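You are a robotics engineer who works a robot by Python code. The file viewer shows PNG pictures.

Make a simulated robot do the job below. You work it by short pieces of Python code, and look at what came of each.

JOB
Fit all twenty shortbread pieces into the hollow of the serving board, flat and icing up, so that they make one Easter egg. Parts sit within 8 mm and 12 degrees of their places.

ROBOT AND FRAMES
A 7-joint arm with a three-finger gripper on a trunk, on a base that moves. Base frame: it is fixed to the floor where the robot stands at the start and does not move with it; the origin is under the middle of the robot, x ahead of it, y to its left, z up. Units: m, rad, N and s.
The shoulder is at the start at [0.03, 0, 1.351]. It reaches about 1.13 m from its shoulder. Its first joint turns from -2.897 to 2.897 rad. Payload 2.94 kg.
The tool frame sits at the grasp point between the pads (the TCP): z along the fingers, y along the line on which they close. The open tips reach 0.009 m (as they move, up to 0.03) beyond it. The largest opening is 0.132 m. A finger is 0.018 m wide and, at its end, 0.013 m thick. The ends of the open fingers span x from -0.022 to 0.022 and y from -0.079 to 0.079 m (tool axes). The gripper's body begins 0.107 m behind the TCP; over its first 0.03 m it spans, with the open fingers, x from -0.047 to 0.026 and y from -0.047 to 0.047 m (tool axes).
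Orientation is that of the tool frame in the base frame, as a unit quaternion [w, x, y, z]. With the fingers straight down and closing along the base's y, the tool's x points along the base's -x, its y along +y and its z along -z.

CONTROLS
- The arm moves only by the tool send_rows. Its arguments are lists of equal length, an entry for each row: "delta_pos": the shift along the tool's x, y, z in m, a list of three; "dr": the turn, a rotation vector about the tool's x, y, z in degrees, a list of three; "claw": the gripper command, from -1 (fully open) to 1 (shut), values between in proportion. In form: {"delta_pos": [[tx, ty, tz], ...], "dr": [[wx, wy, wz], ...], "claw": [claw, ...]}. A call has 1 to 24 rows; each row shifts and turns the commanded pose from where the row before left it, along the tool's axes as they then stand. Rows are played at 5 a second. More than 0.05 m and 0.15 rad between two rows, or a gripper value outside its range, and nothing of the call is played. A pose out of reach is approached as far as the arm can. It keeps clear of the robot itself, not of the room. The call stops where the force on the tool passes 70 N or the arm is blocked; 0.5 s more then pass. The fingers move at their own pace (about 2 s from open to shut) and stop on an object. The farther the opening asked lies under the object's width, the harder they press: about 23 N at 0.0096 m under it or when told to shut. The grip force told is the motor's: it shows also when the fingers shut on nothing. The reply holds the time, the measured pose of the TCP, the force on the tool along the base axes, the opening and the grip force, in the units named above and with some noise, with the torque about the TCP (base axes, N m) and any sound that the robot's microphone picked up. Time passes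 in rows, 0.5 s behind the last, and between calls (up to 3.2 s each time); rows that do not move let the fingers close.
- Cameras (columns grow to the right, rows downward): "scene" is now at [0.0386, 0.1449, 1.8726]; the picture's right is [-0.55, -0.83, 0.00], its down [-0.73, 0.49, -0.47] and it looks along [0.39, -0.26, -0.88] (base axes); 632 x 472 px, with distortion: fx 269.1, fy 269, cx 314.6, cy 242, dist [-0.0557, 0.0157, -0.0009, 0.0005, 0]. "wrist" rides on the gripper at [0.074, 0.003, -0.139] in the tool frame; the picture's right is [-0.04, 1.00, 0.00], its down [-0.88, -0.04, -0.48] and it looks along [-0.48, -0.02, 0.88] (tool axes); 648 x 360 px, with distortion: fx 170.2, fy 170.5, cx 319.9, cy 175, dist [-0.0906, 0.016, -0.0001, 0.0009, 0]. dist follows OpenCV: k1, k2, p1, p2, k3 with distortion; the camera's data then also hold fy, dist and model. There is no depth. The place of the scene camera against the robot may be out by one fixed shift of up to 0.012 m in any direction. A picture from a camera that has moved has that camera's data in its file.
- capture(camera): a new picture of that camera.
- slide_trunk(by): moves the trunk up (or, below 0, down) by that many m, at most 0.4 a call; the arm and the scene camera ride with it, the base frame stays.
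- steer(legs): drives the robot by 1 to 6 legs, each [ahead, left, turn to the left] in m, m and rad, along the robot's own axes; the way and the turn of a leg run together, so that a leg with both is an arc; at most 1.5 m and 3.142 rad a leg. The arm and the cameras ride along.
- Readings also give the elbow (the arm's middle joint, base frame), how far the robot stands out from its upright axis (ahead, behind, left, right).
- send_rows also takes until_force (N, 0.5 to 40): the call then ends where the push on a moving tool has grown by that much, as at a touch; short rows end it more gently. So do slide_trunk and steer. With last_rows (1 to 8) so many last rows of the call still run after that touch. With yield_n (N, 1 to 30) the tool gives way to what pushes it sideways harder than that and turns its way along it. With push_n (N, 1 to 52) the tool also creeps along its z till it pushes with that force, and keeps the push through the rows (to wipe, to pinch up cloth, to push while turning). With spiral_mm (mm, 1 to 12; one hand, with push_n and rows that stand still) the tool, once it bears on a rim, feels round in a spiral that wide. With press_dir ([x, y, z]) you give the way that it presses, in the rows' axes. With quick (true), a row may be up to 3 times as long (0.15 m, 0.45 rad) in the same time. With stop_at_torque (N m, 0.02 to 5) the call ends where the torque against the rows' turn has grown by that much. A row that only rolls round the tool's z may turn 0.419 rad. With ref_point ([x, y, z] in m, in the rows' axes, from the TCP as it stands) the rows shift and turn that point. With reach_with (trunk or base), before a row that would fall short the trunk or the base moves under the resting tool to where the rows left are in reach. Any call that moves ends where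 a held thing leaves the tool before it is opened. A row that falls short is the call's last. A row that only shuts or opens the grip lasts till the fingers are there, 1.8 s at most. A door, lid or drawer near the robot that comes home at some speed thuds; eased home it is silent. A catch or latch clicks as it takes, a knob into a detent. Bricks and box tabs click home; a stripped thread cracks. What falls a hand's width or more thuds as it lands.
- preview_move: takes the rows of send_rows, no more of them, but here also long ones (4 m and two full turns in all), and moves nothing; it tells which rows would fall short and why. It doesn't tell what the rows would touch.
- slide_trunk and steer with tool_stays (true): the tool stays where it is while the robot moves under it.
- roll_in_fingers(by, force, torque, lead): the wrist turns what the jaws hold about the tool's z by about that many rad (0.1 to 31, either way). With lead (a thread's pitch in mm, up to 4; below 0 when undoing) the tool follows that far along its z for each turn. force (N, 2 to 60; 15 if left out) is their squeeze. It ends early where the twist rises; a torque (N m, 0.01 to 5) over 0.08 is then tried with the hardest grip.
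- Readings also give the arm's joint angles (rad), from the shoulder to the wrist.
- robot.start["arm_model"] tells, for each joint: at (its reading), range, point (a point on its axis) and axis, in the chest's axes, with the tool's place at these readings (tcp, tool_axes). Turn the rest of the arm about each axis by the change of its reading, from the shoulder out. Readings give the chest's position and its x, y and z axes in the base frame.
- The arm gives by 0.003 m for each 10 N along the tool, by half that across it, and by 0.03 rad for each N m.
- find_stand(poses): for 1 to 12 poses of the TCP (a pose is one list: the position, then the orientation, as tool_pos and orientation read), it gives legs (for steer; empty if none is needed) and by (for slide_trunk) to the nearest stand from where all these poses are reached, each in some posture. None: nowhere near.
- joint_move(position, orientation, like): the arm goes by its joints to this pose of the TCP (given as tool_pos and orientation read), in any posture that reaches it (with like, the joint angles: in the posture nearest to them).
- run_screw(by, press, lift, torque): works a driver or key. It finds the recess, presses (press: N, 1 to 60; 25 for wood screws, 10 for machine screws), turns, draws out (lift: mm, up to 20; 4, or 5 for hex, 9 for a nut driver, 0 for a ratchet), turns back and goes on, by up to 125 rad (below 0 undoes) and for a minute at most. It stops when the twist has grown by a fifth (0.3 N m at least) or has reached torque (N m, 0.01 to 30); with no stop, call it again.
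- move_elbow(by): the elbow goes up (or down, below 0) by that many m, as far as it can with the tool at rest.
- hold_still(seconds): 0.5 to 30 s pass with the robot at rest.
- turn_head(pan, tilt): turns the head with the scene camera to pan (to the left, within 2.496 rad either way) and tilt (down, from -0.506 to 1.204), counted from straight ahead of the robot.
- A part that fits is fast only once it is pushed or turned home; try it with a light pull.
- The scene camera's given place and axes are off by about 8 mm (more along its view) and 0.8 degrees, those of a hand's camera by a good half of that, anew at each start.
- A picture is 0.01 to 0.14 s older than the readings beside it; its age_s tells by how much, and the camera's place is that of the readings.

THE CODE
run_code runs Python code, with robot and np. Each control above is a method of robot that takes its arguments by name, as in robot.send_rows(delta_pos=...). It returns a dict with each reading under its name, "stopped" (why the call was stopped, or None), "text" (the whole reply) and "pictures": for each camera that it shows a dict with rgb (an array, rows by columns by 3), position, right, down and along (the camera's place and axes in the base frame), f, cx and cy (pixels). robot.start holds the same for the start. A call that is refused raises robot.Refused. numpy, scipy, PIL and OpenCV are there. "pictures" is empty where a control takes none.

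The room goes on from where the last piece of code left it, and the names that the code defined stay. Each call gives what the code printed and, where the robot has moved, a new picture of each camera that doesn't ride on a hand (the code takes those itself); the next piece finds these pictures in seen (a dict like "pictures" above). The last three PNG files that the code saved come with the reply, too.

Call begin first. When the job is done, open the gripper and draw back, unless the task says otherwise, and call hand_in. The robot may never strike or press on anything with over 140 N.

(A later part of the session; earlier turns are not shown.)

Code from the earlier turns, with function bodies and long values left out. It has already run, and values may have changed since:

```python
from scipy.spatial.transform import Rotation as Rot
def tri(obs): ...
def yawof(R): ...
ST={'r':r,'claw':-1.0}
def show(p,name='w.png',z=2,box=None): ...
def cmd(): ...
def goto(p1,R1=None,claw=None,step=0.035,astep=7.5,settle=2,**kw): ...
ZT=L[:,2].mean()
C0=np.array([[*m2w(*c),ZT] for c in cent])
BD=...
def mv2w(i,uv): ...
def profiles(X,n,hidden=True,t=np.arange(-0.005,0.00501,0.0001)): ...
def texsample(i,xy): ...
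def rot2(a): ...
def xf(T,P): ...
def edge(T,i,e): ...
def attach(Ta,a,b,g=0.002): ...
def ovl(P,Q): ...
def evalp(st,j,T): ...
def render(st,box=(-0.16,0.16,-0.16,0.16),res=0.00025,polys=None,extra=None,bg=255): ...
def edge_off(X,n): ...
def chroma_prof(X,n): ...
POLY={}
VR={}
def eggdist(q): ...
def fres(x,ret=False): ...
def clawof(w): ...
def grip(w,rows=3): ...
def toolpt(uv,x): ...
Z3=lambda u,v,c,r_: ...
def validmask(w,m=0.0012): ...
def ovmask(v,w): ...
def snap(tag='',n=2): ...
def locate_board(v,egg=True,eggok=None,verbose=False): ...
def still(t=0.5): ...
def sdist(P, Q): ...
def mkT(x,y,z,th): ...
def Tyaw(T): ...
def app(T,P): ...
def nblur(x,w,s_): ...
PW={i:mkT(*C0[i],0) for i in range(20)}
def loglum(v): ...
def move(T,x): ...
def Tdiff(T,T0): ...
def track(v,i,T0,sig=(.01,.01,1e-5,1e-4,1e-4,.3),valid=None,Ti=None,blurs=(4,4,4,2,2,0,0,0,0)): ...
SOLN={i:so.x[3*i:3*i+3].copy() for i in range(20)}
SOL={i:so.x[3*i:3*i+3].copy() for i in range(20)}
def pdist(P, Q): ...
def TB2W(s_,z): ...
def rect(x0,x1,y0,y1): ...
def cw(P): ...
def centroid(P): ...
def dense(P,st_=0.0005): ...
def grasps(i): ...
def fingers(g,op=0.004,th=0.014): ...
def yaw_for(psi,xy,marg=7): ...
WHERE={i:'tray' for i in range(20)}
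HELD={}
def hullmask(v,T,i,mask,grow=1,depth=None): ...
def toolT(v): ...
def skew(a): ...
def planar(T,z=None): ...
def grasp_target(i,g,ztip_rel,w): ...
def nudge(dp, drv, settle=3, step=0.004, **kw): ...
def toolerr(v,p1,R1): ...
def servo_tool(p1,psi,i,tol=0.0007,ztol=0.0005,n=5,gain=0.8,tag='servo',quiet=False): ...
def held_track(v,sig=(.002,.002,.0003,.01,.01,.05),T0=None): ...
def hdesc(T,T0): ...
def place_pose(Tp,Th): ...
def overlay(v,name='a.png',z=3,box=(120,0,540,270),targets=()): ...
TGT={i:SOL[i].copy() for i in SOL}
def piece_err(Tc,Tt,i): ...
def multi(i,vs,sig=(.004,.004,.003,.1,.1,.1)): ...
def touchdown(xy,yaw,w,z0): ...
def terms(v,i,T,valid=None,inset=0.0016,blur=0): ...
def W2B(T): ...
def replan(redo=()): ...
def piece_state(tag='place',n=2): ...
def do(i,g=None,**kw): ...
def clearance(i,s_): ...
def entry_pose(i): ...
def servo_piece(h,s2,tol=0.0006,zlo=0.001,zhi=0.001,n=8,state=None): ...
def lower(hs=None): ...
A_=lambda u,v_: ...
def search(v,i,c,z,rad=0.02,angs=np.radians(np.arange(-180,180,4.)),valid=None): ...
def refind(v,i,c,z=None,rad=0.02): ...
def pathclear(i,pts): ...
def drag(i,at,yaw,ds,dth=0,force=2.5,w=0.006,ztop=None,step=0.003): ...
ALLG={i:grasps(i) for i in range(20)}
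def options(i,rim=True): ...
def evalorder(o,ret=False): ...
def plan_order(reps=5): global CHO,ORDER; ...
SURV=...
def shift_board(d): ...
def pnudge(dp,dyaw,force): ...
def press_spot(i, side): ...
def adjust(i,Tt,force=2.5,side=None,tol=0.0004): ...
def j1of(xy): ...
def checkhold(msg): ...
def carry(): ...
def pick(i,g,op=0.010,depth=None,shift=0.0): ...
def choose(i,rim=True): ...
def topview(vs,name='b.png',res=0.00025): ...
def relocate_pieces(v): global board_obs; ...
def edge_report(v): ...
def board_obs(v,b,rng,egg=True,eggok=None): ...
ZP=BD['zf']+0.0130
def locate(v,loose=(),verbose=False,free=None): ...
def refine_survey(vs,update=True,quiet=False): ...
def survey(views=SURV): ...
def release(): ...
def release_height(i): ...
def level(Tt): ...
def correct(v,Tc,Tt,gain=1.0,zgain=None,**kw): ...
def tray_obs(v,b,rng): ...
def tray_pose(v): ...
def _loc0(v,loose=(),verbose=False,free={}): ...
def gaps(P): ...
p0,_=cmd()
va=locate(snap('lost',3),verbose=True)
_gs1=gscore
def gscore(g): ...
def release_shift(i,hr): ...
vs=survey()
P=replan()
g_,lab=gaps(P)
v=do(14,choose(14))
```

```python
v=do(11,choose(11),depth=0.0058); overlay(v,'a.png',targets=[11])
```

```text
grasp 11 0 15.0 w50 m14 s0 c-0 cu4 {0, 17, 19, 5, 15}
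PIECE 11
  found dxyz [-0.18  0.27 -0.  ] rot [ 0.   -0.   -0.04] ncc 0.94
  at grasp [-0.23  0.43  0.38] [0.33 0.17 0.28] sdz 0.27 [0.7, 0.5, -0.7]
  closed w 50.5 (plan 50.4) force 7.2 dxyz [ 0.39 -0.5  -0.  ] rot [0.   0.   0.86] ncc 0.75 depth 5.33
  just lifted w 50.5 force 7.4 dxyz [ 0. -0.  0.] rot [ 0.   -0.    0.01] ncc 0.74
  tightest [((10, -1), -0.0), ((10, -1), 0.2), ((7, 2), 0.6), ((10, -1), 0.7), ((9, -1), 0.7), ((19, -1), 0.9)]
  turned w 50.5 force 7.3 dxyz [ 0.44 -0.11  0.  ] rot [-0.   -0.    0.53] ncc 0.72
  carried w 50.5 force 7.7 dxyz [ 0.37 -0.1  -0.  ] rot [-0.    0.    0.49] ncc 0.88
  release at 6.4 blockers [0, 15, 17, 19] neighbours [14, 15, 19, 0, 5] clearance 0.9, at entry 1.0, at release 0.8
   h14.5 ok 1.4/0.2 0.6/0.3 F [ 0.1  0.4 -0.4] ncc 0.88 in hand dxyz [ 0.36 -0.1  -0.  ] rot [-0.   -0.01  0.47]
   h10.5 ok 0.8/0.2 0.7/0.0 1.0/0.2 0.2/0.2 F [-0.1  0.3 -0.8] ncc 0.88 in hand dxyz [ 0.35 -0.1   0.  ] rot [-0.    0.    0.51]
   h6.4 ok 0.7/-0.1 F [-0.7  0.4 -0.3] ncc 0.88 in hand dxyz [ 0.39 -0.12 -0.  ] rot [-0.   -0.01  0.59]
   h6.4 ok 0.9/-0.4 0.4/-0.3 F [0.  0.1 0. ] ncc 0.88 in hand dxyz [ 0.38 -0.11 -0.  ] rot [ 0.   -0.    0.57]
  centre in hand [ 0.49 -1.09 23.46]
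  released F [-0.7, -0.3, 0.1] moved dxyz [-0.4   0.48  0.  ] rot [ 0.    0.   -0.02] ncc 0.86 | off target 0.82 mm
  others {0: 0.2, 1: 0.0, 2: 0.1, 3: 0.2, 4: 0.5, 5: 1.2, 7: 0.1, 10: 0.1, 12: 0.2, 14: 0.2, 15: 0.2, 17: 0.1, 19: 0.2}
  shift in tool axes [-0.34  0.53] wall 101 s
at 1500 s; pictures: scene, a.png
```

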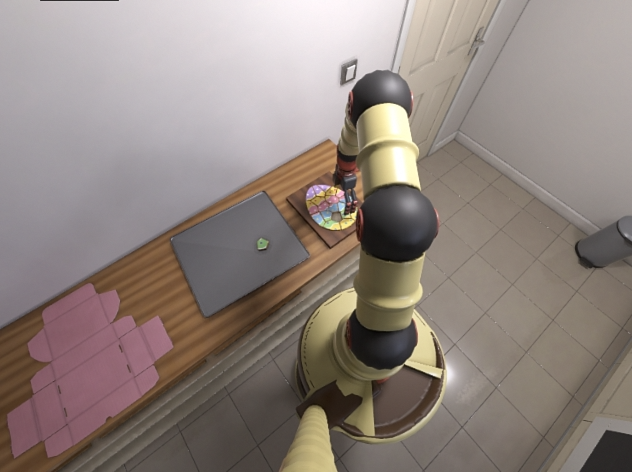

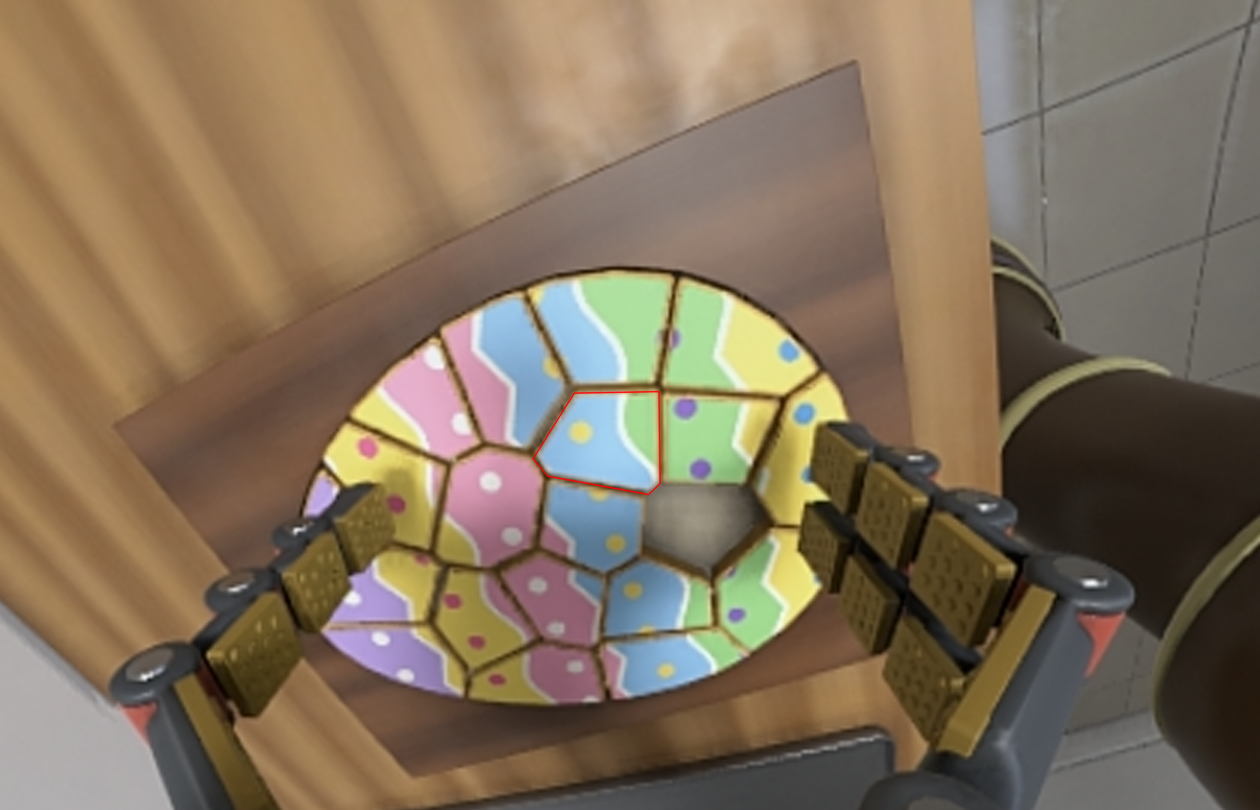

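```python
v=do(13,choose(13),depth=0.0058); overlay(v,'a.png',targets=[13])
```

```text
grasp 13 1 15.2 w50 m16 s0 c-0 cu-1 {0, 6, 7, 8, 11, 14}
PIECE 13
  found dxyz [ 0.48 -0.22 -0.  ] rot [0.   0.   0.07] ncc 0.89
  at grasp [-0.31  0.46 -0.15] [ 0.33 -0.26 -0.2 ] sdz 0.38 [-0.3, 0.0, 0.4]
  closed w 50.1 (plan 50.0) force 7.6 dxyz [0.18 0.45 0.  ] rot [0.   0.   0.14] ncc 0.79 depth 4.71
  just lifted w 50.1 force 7.4 dxyz [ 0.    0.01 -0.  ] rot [ 0. -0. -0.] ncc 0.80
  tightest [((10, -1), -0.0), ((10, -1), 0.2), ((7, 2), 0.6), ((10, -1), 0.7), ((11, 14), 0.7), ((9, -1), 0.7)]
  turned w 50.1 force 7.8 dxyz [ 0.08 -0.04 -0.03] rot [-0.   -0.01  0.29] ncc 0.94
STOPPED: stopped in row 10: the held thing left the tool; the commanded pose is now the measured one
Traceback (most recent call last):
  File "code79", line 2, in <module>
    v=do(13,choose(13),depth=0.0058); overlay(v,'a.png',targets=[13])
  File "code51", line 4, in do
    t0=time.time(); print('PIECE',i); pick(i,g or CHO[i][0],**kw); carry(); v,Tc=lower(); Rt=toolT(v)[:3,:3]
                                                                   ~~~~~^^
  File "code61", line 19, in carry
    r=goto(pt,psi,step=0.018,astep=5,settle=5); checkhold('carried')
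                                                ~~~~~~~~~^^^^^^^^^^^
  File "code61", line 10, in checkhold
    if r['stopped']: raise RuntimeError(r['stopped'])
                     ^^^^^^^^^^^^^^^^^^^^^^^^^^^^^^^^
RuntimeError: stopped in row 10: the held thing left the tool; the commanded pose is now the measured one
at 1537 s; pictures: scene
```

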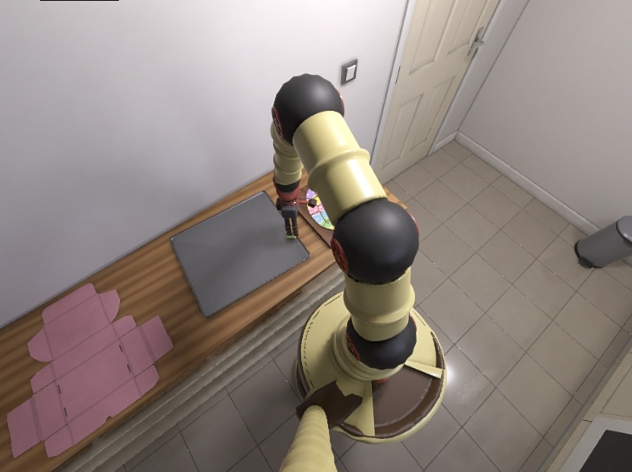

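```python
H13=dict(HELD); HELD.clear(); WHERE[13]='hand'; p0,_=cmd(); print(p0); ST['yaw']=yawof(cmd()[1]); print(ST['yaw'],ST['r']['joint angles'])
goto(np.r_[p0[:2],0.98],step=0.008,settle=0); grip(0.132,6)
goto([0.68,-0.13,0.97],0,settle=5); va=locate(snap('lost',3),verbose=True)
goto([0.64,-0.13,0.97],-70,settle=5); vb=locate(snap('lost',3),verbose=True)
show(va,'a.png',z=4,box=(190,0,450,200)); show(vb,'b.png',z=4,box=(190,20,450,220))
```

```text
[ 0.6386 -0.1629  0.9585]
53.745352134637145 [0.162, 0.454, 0.728, 1.56, 0.016, 0.393, -1.115]
   loc nb 70 x [ 0.2  0.  -0.7  0.4 -0.5  0. ] sd [0.51 0.24 0.31 0.92 0.97 0.98] {0: (0.35, 1.0), 1: (0.81, 1.0), 2: (0.87, 1.0), 3: (0.83, 0.8), 4: (0.79, 1.0), 6: (0.9, 1.0), 7: (0.83, 1.0), 8: (0.92, 1.0), 14: (0.8, 1.0), 15: (0.72, 1.0)}
   loc nb 60 x [-1.2  0.  -0.4 -0.5  1.4  0.1] sd [0.39 0.33 0.27 0.96 1.01 1.14] {3: (0.78, 1.0), 4: (0.84, 1.0), 7: (0.79, 1.0), 8: (0.86, 1.0)}
at 1546 s; pictures: scene, a.png, b.png
```

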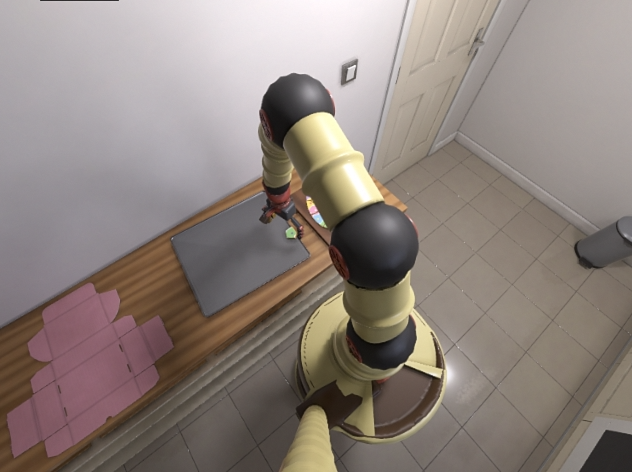

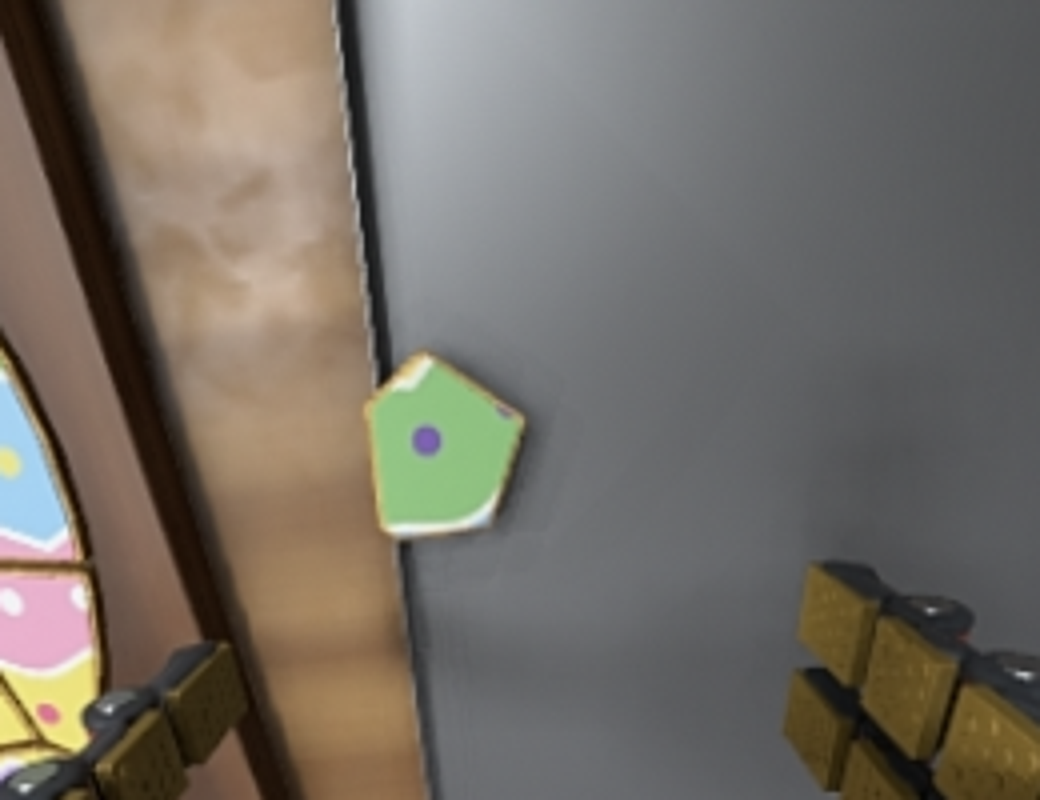

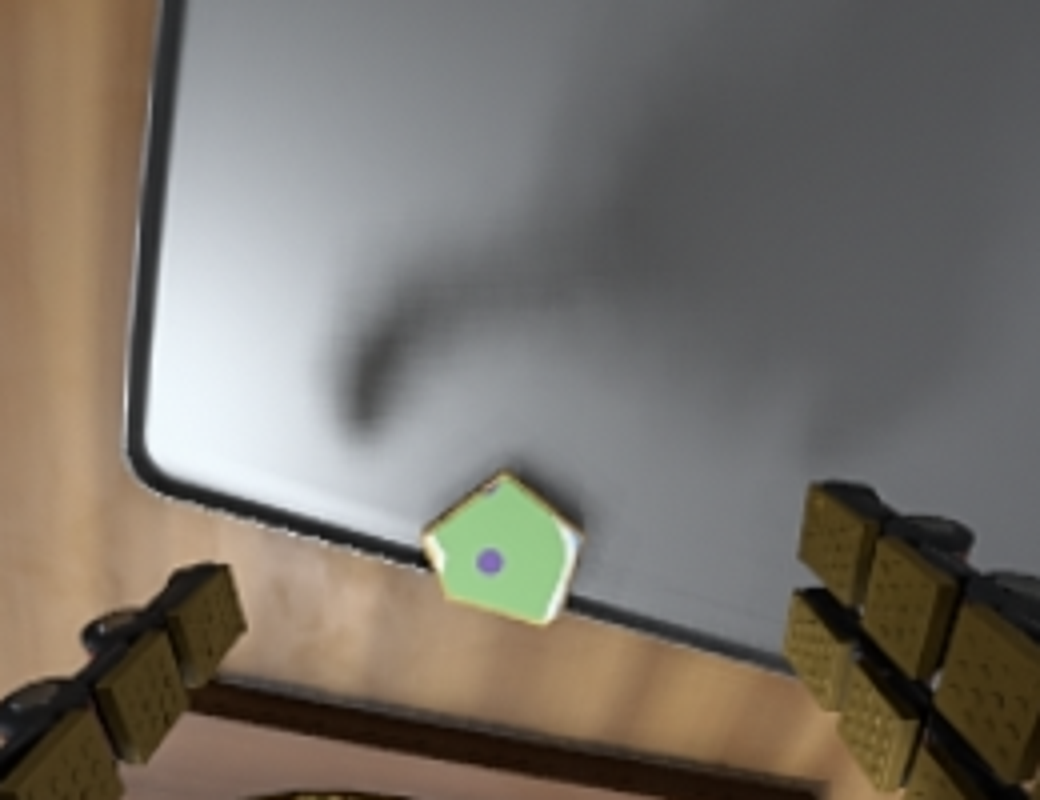

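```python
Aa=lambda u,v_:(190+(u+.5)/4-.5,(v_+.5)/4-.5); Ab=lambda u,v_:(190+(u+.5)/4-.5,20+(v_+.5)/4-.5)
pts=[((426,441),(489,562)),((526,421),(503,470)),((425,351),(421,541)),((364,405),(445,600)),((494,523),(584,535))]
loc=mv2w(13,[(1386,960),(1500,992),(1432,872),(1341,900),(1405,1088)])-C0[13,:2]
X=np.array([tri([(va,Aa(*a)),(vb,Ab(*b))])[0] for a,b in pts]); L3=np.c_[loc,np.zeros(5)]; R_,_=Rot.align_vectors(X-X.mean(0),L3-L3.mean(0)); T=np.eye(4); T[:3,:3]=R_.as_matrix(); T[:3,3]=X.mean(0)-T[:3,:3]@L3.mean(0)
PW[13]=T; T,sd,nc=multi(13,[va,vb]); PW[13]=T; print(nc,'tilt',np.degrees(np.arccos(T[2,2]))); print(app(T,VR[13]))
c=app(T,centroid(POLY[13])); at=c[:2]+[0,0.010]
# the highest point under the fingertips is at their -y edge
zt=T[2,3]-(T[:2,2]@(at+[0,-0.016]-T[:2,3]))/T[2,2]; print(at,zt)
if min(nc)>0.75:
    drag(13,at,0,[np.array([0,0.012]),np.array([0,0.015]),np.array([0,0.02])],ztop=zt,step=0.0015)
    va=locate(snap('chk',3),verbose=True); refind(va,13,T[:2,3]+[0,0.04],ZT,rad=0.03); show(va,'a.png',z=4,box=(190,20,450,220))
```

```text
[0.94, 0.92] tilt 14.116058375258024
[[ 0.6261 -0.1668  0.9099]
 [ 0.6114 -0.149   0.906 ]
 [ 0.633  -0.1229  0.8987]
 [ 0.6639 -0.1359  0.9007]
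 [ 0.6635 -0.164   0.9077]
 [ 0.6603 -0.1675  0.9087]]
[ 0.6405 -0.138 ] 0.9061308946869502
  pressed [-0.3, -0.7, -0.4] [0.6389, -0.1376, 0.9314]
  dragged [-0.2, -1.0, 1.1] [0.6398, -0.1259, 0.9276]
  dragged [-0.8, -0.4, 1.4] [0.6406, -0.1112, 0.924]
  dragged [0.4, 0.3, 0.5] [0.6389, -0.0918, 0.9119]
   loc nb 44 x [-0.1  1.2 -0.3  0.5 -0.7  0.1] sd [0.37 0.27 0.39 1.1  1.11 1.05] {3: (0.77, 0.6), 4: (0.73, 1.0), 7: (0.84, 1.0), 8: (0.91, 1.0)}
  refind 13 0.0043 [ 0.6494 -0.1385] -136.4 ncc 0.09
at 1564 s; pictures: scene, a.png
```

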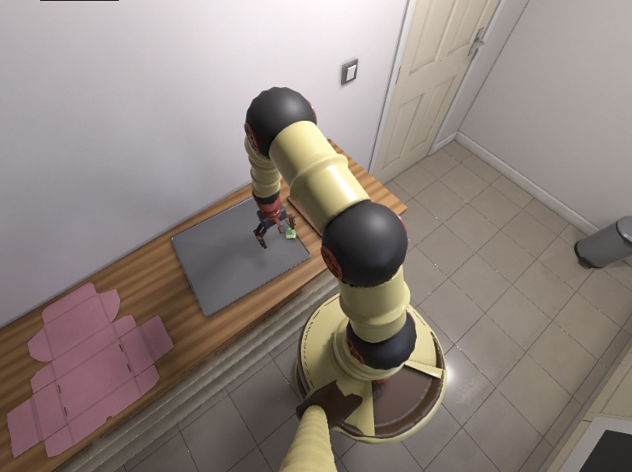

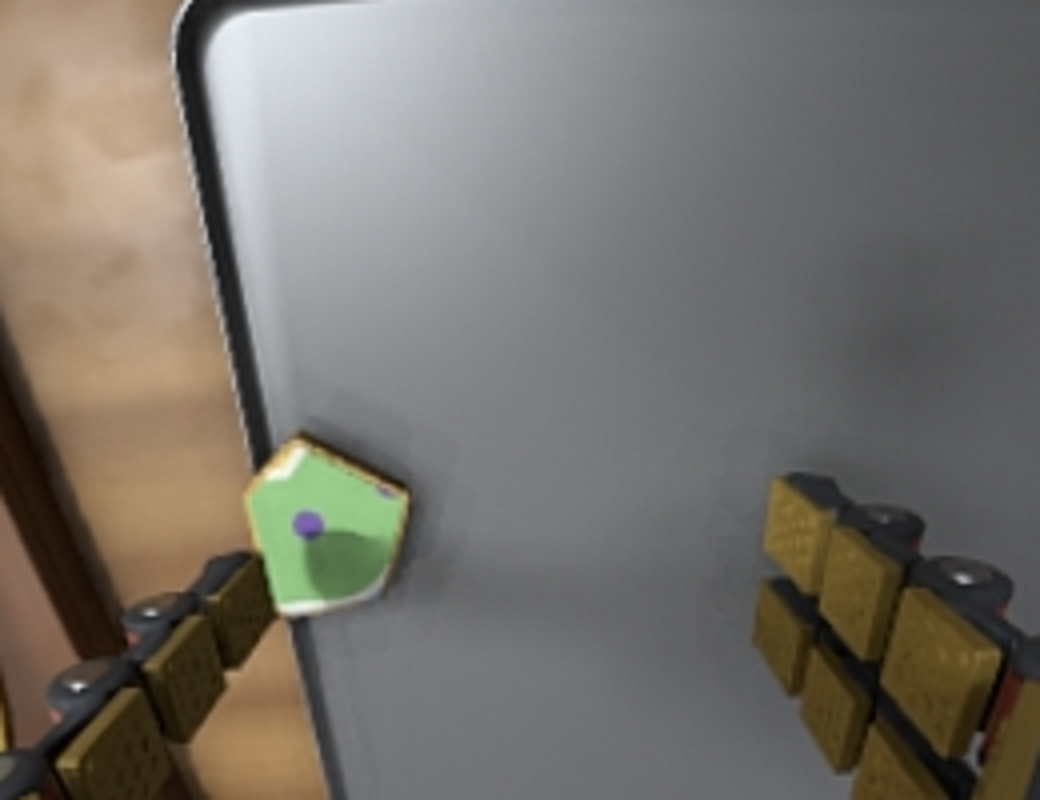

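```python
PW[13]=T.copy(); w=0.006; p0,_=cmd(); goto(np.r_[p0[:2],0.965],step=0.01,settle=0)
goto([0.643,-0.196,0.965],0,claw=clawof(w),settle=8); p1=np.array([0.643,-0.196,0.9005+0.0274]); goto(p1+[0,0,0.006],0,step=0.008,settle=3)
v,dp,dr_=servo_tool(p1,0,None,tol=0.0015,ztol=0.0008)
r=nudge(np.array([0,0.027,0]),np.zeros(3),step=0.0015,until_force=5); print(r['contact_force'],r['tool_pos'])
nudge(np.array([0,0,0.035]),np.zeros(3),step=0.008,settle=0); goto([0.68,-0.12,0.965],0,claw=-1,settle=8)
va=locate(snap('chk',3),verbose=True); refind(va,13,T[:2,3]+[0,0.012],ZT,rad=0.025); show(va,'a.png',z=4,box=(190,0,450,200)); print(app(PW[13],VR[13]))
```

```text
servo [ 1.42  0.75 -4.99] [-0.34  0.16 -0.02] sdz 0.30 [-0.2, 0.0, 0.7]
   servo [-0.25 -0.9  -2.08] [ 0.35  0.2  -0.06] sdz 0.30 [0.0, -0.5, 0.3]
   servo [ 0.18  0.69 -0.19] [-0.03 -0.41 -0.07] sdz 0.30 [-0.9, 0.2, -0.5]
[0.6, 0.1, 0.0] [0.6424, -0.1698, 0.9269]
   loc nb 71 x [ 0.6  0.4 -0.   0.3 -0.9  0. ] sd [0.53 0.24 0.32 0.96 0.97 1.  ] {1: (0.76, 1.0), 2: (0.85, 1.0), 3: (0.77, 1.0), 4: (0.78, 1.0), 7: (0.83, 1.0), 8: (0.92, 1.0), 14: (0.78, 1.0)}
  refind 13 0.0001 [ 0.645  -0.1395] -156.7 ncc 0.94
[[ 0.6278 -0.1627  0.898 ]
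 [ 0.6126 -0.1448  0.898 ]
 [ 0.6335 -0.1172  0.898 ]
 [ 0.6647 -0.1296  0.898 ]
 [ 0.665  -0.1585  0.898 ]
 [ 0.662  -0.1622  0.898 ]]
at 1580 s; pictures: scene, a.png
```

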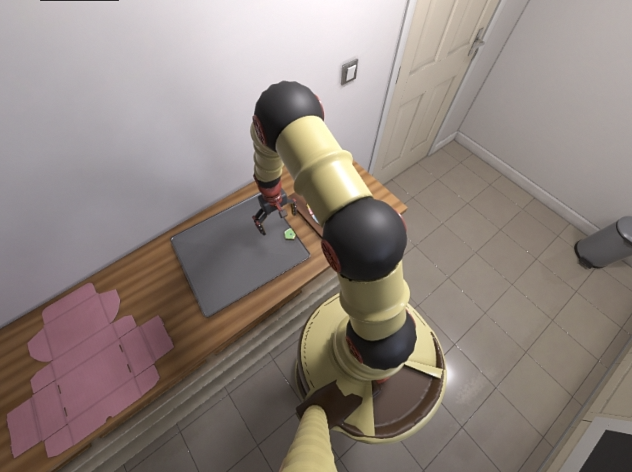

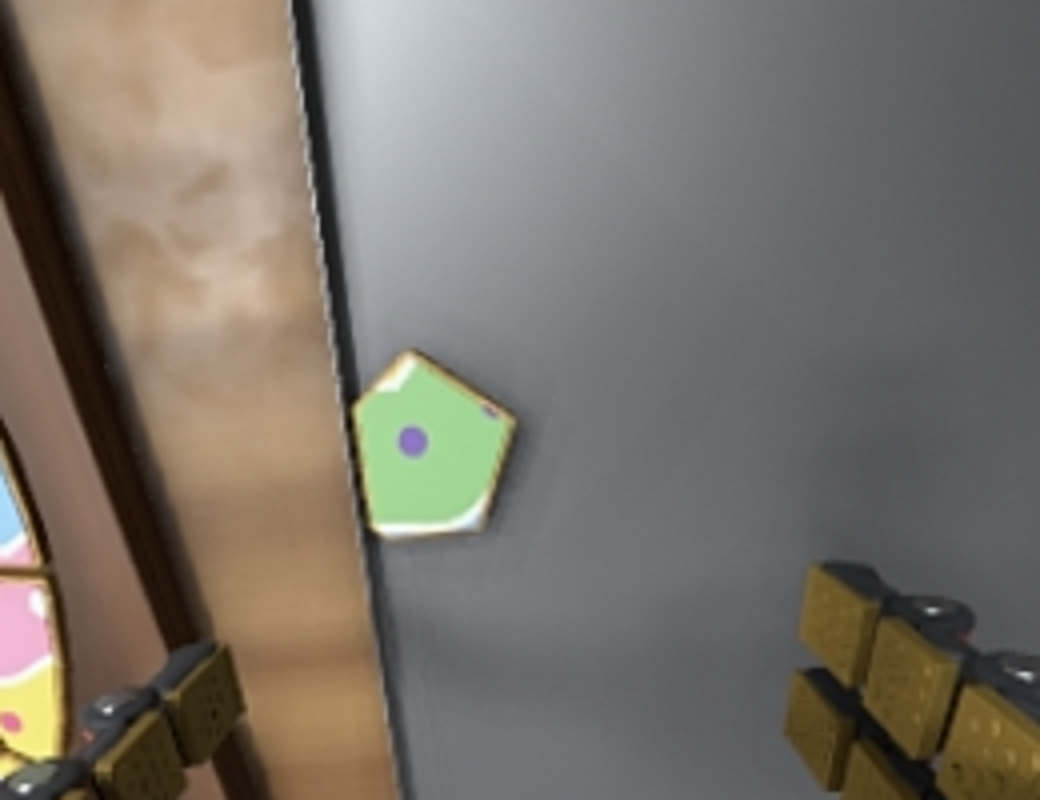

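```python
c=app(PW[13],centroid(POLY[13]))[:2]
drag(13,c+[0,0.001],0,[np.array([0,0.0005]),np.array([0.0,0.04])],force=3)
goto([0.68,-0.09,0.96],0,claw=-1,settle=6); va=locate(snap('chk',3)); n_=refind(va,13,PW[13][:2,3]+[0,0.035],ZT,rad=0.03)
def carry():
    i=HELD['i']; replan(); pt,psi,Rt=place_pose(TB2W(TGT[i],ZP+0.022),HELD['T']); p0,_=cmd()
    y1=psi+j1of(pt)-j1of(p0); goto(p0,y1,astep=3,settle=3); checkhold('turned')
    goto(np.r_[p0[:2],pt[2]],step=0.005,settle=0)
    r=goto(pt,psi,step=0.009,astep=3,settle=5); checkhold('carried')
if n_>0.8 and PW[13][1,3]>-0.12:
    WHERE[13]='tray'; v=do(13,choose(13),depth=0.0072); overlay(v,'a.png',targets=[13])
```

```text
pressed [-0.2, -0.4, 3.0] [0.6413, -0.1429, 0.9248]
  dragged [-0.4, -0.6, 4.6] [0.6415, -0.1425, 0.9248]
  dragged [-0.1, -0.9, 3.5] [0.6416, -0.1012, 0.9242]
  refind 13 0.0001 [ 0.6467 -0.1051] -156.3 ncc 0.95
grasp 13 1 15.2 w50 m16 s0 c-0 cu-1 {0, 6, 7, 8, 11, 14}
PIECE 13
  found dxyz [-0.56 -1.06 -0.  ] rot [0.   0.   0.07] ncc 0.94
  at grasp [0.61 0.11 0.28] [ 0.18 -0.18 -0.05] sdz 0.31 [-0.8, -0.4, -0.4]
  closed w 50.4 (plan 50.0) force 8.7 dxyz [ 0.74 -0.41 -0.  ] rot [ 0.   0.  -0.7] ncc 0.92 depth 7.18
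  just lifted w 50.4 force 8.5 dxyz [ 0.03 -0.05 -0.  ] rot [-0.02  0.01  0.25] ncc 0.92
  tightest [((10, -1), -0.0), ((10, -1), 0.2), ((7, 2), 0.6), ((10, -1), 0.7), ((11, 14), 0.7), ((9, -1), 0.7)]
  turned w 50.4 force 8.1 dxyz [ 0.01 -0.05  0.  ] rot [-0.02  0.01  0.24] ncc 0.93
  carried w 50.4 force 7.9 dxyz [ 0.03 -0.08 -0.01] rot [-0.01  0.    0.25] ncc 0.94
  release at 8.3 blockers [0, 6, 7, 8, 11, 14] neighbours [14, 11, 7, 0, 8, 6] clearance 0.8, at entry 1.0, at release 0.9
   h14.5 ok 1.1/1.1 0.4/0.1 F [-0.7  0.  -0.9] ncc 0.94 in hand dxyz [ 0.05 -0.11 -0.01] rot [-0.01  0.    0.31]
   h11.4 ok 0.8/-0.2 0.3/0.1 F [ 0.  -0.5 -0.4] ncc 0.94 in hand dxyz [ 0.04 -0.1  -0.01] rot [-0.01 -0.    0.28]
   h8.3 ok 0.6/-0.2 F [ 0.7 -0.3 -0.8] ncc 0.93 in hand dxyz [ 0.04 -0.08 -0.  ] rot [-0.01  0.    0.21]
   h8.3 ok 0.3/0.0 F [ 0.9  0.3 -0.4] ncc 0.94 in hand dxyz [ 0.03 -0.09 -0.  ] rot [-0.01  0.    0.28]
  centre in hand [-0.73 -0.46 21.59]
  released F [0.6, 0.1, 0.5] moved dxyz [ 0.82 -0.07  0.  ] rot [ 0.    0.   -0.13] ncc 0.94 | off target 1.03 mm
  others {0: 0.2, 1: 0.1, 2: 0.1, 3: 0.2, 4: 0.2, 5: 1.2, 6: 0.2, 7: 0.2, 8: 0.2, 14: 0.2, 15: 0.2, 16: 0.4, 17: 0.2}
  shift in tool axes [-0.6  -0.54] wall 81 s
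at 1635 s; pictures: scene, a.png
```

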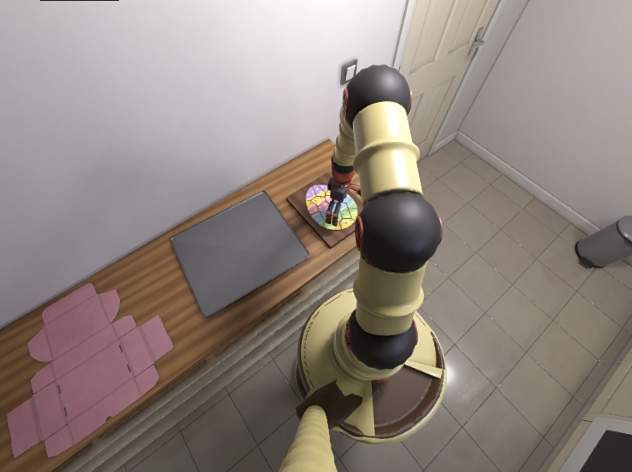

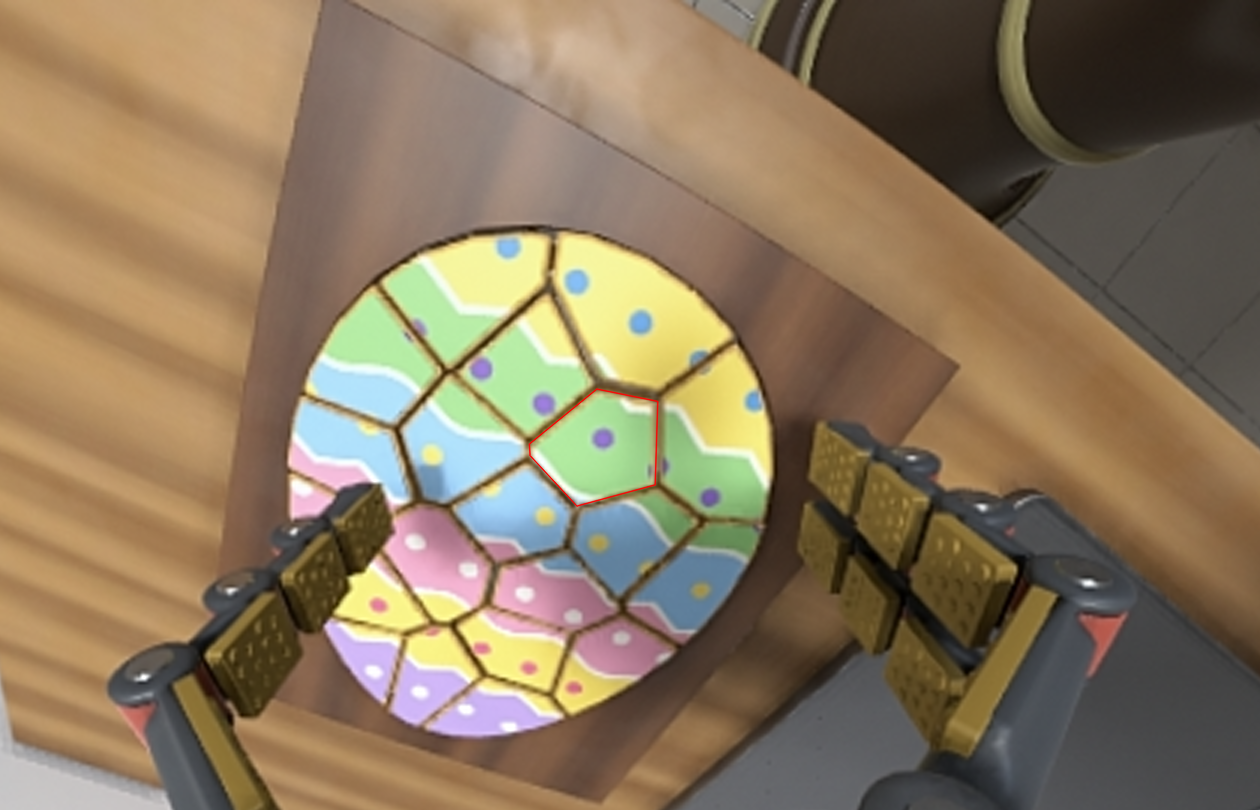

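```python
vs=survey(SURV+[([0.70,-0.36,0.965],-175),([0.55,-0.37,0.965],0)]); topview(vs,'b.png')
for name,L_ in (('even-gap layout',SOL),('free-fit layout',SOLN)):
    d=[np.linalg.norm(xf(W2B(PW[j]),centroid(POLY[j]))-xf(L_[j],centroid(POLY[j])))*1e3 for j in range(20)]; a=[abs((np.degrees(W2B(PW[j])[2]-L_[j][2])+180)%360-180) for j in range(20)]
    print(name,'max offset %.1f mm, max turn %.1f deg'%(max(d),max(a)))
goto([0.60,-0.20,0.975],-30,settle=5); v1=snap('side',3); show(v1,'a.png',z=4,box=(130,40,400,260))
```

```text
0 change 0.1  vs layout [ 0.7 -0.6] -0.1 deg | dz -0.0 tilt 0.5 ncc 0.90 n 6
   1 change 0.1  vs layout [-0.6  0.3] 1.0 deg | dz -0.0 tilt 0.6 ncc 0.97 n 7
   2 change 0.1  vs layout [-0.4  0.3] -0.1 deg | dz 0.0 tilt 0.2 ncc 0.96 n 7
   3 change 0.1  vs layout [-1.3  0.6] 0.5 deg | dz 0.1 tilt 0.1 ncc 0.95 n 7
   4 change 0.2  vs layout [-1.4  1. ] 1.5 deg | dz -0.1 tilt 0.6 ncc 0.89 n 7
   5 change 1.8  vs layout [ 0.9 -1.7] 0.0 deg | dz 0.1 tilt 0.3 ncc 0.85 n 6
   6 change 0.2  vs layout [-0.7 -0.5] 0.2 deg | dz 0.1 tilt 0.6 ncc 0.93 n 6
   7 change 0.1  vs layout [ 0.2 -0.1] 0.8 deg | dz 0.1 tilt 0.1 ncc 0.92 n 7
   8 change 0.2  vs layout [-0.1 -0.9] 0.6 deg | dz 0.1 tilt 0.1 ncc 0.93 n 6
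   9 change 0.2  vs layout [2.  1.4] 1.9 deg | dz 0.4 tilt 0.3 ncc 0.95 n 7
  10 change 0.1  vs layout [0.9 2.5] 1.8 deg | dz 0.3 tilt 0.5 ncc 0.88 n 6
  11 change 0.3  vs layout [ 0.4 -0.4] 0.0 deg | dz -0.2 tilt 1.1 ncc 0.80 n 6
  12 change 0.1  vs layout [ 0.8 -0.8] -0.7 deg | dz -0.1 tilt 0.6 ncc 0.92 n 7
  13 change 0.5  vs layout [0.8 0.1] 0.0 deg | dz 0.2 tilt 0.4 ncc 0.93 n 6
  14 change 0.1  vs layout [ 0.4 -0.7] -0.0 deg | dz 0.0 tilt 0.2 ncc 0.90 n 7
  15 change 0.1  vs layout [ 0.8 -0.5] -0.3 deg | dz -0.2 tilt 1.2 ncc 0.89 n 7
  16 change 0.1  vs layout [0.8 1.1] 1.2 deg | dz 0.0 tilt 0.6 ncc 0.96 n 7
  17 change 0.2  vs layout [ 0.8 -0.4] 0.0 deg | dz 0.0 tilt 0.2 ncc 0.88 n 6
  18 change 0.1  vs layout [ 0.8 -0.5] -0.3 deg | dz 0.1 tilt 0.2 ncc 0.95 n 7
  19 change 0.1  vs layout [ 0.9 -1.4] -0.7 deg | dz 0.1 tilt 0.2 ncc 0.91 n 7
even-gap layout max offset 2.6 mm, max turn 1.9 deg
free-fit layout max offset 2.3 mm, max turn 1.7 deg
at 1665 s; pictures: scene, b.png, a.png
```

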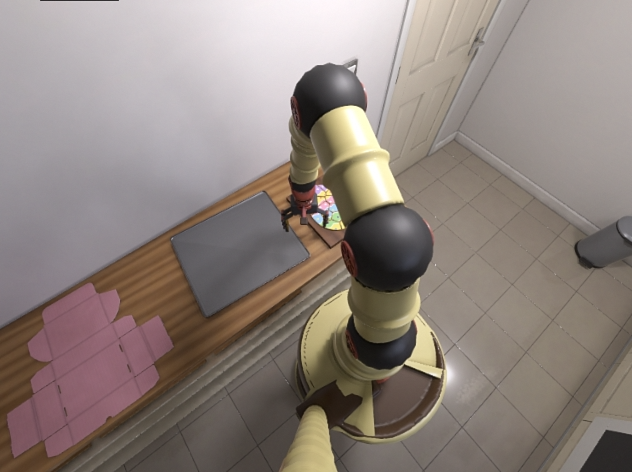

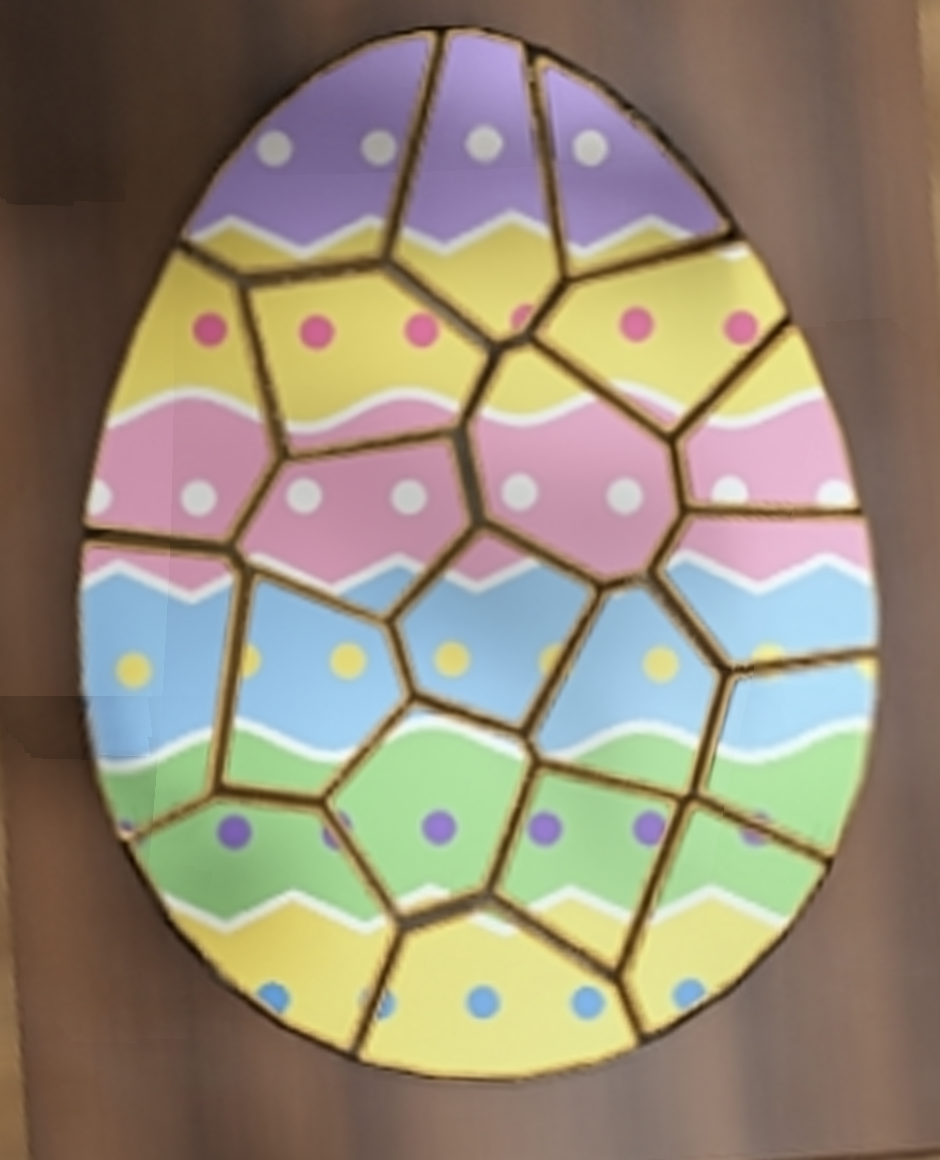

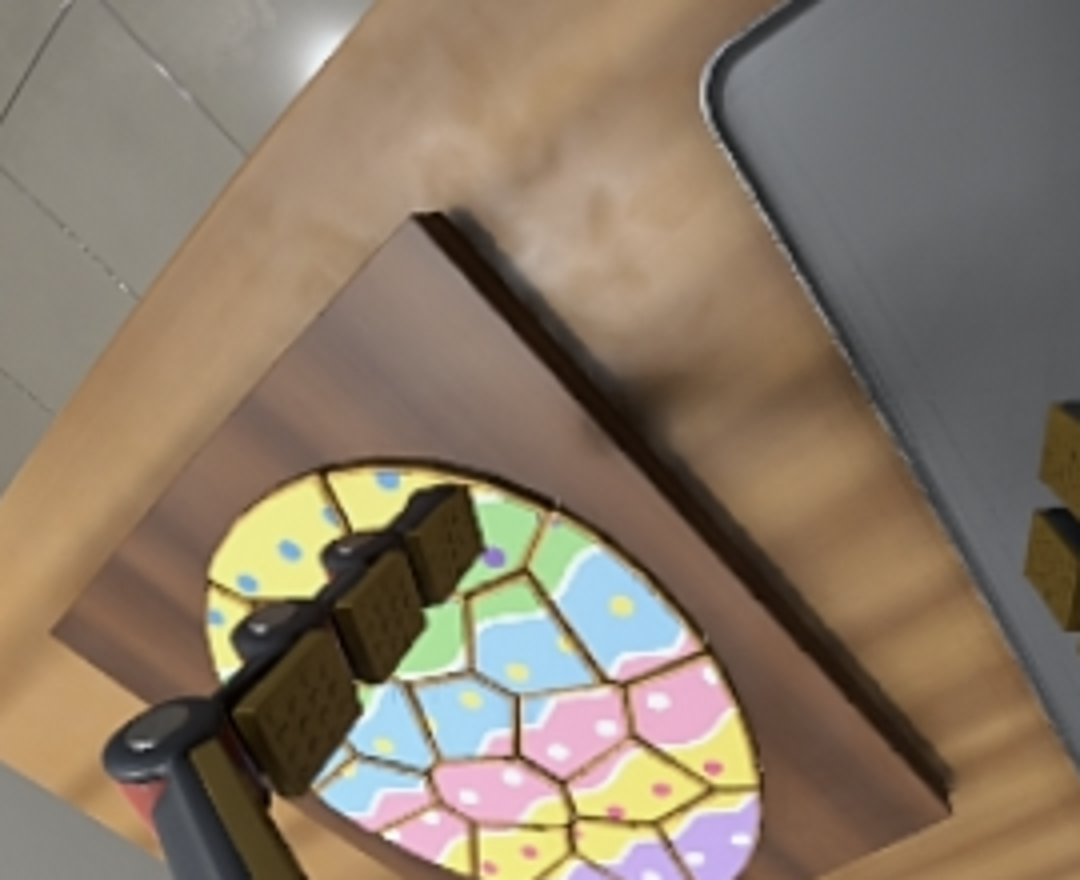

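```python
p0,_=cmd(); goto(np.r_[p0[:2],1.10],step=0.025,claw=-1,settle=0); r=goto([0.50,-0.42,1.20],0,settle=4); r=still(3); print(r['tool_pos'],r['grip_width'],r['contact_force'])
v=snap('final',2); show(v,'a.png',z=2)
```

```text
[0.5012, -0.4229, 1.1964] 0.1317 [-0.2, 0.1, 0.2]
at 1672 s; pictures: scene, a.png
```

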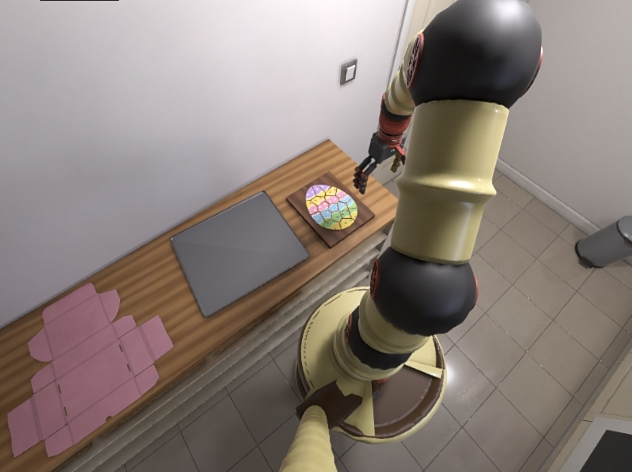

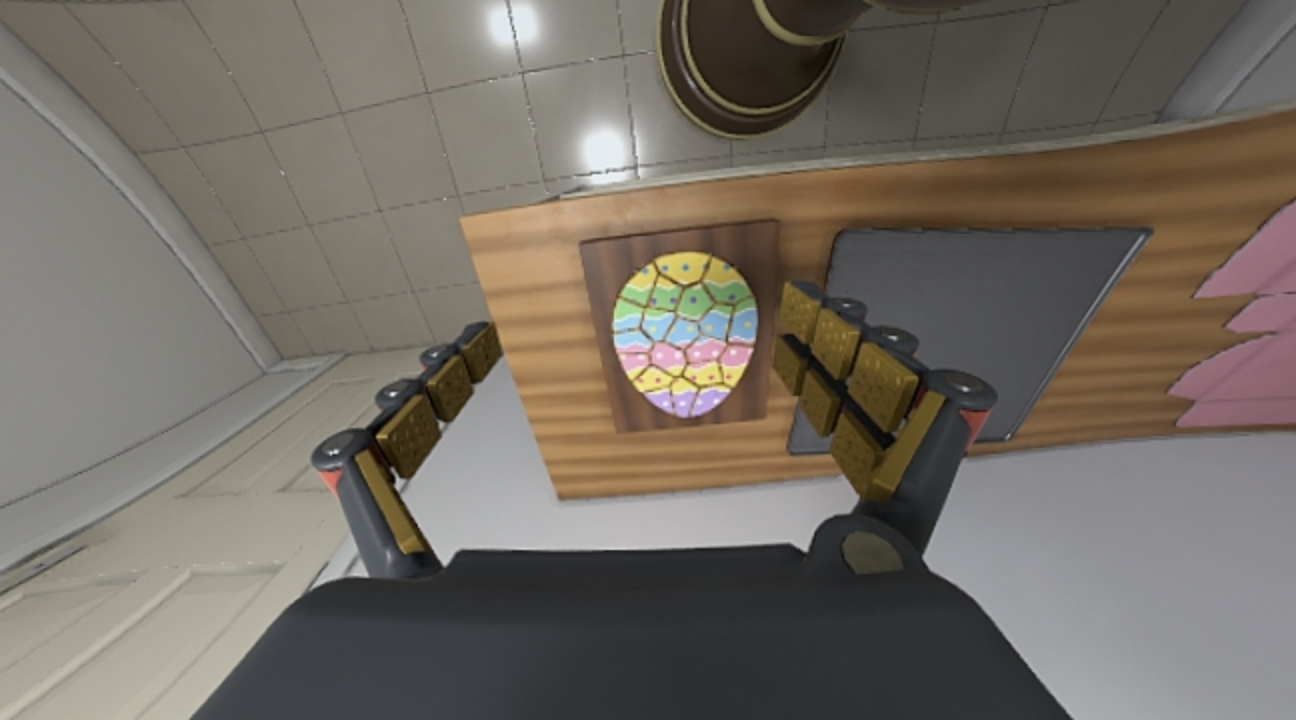

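Request:
hand_in()

```text
Handed in.
```

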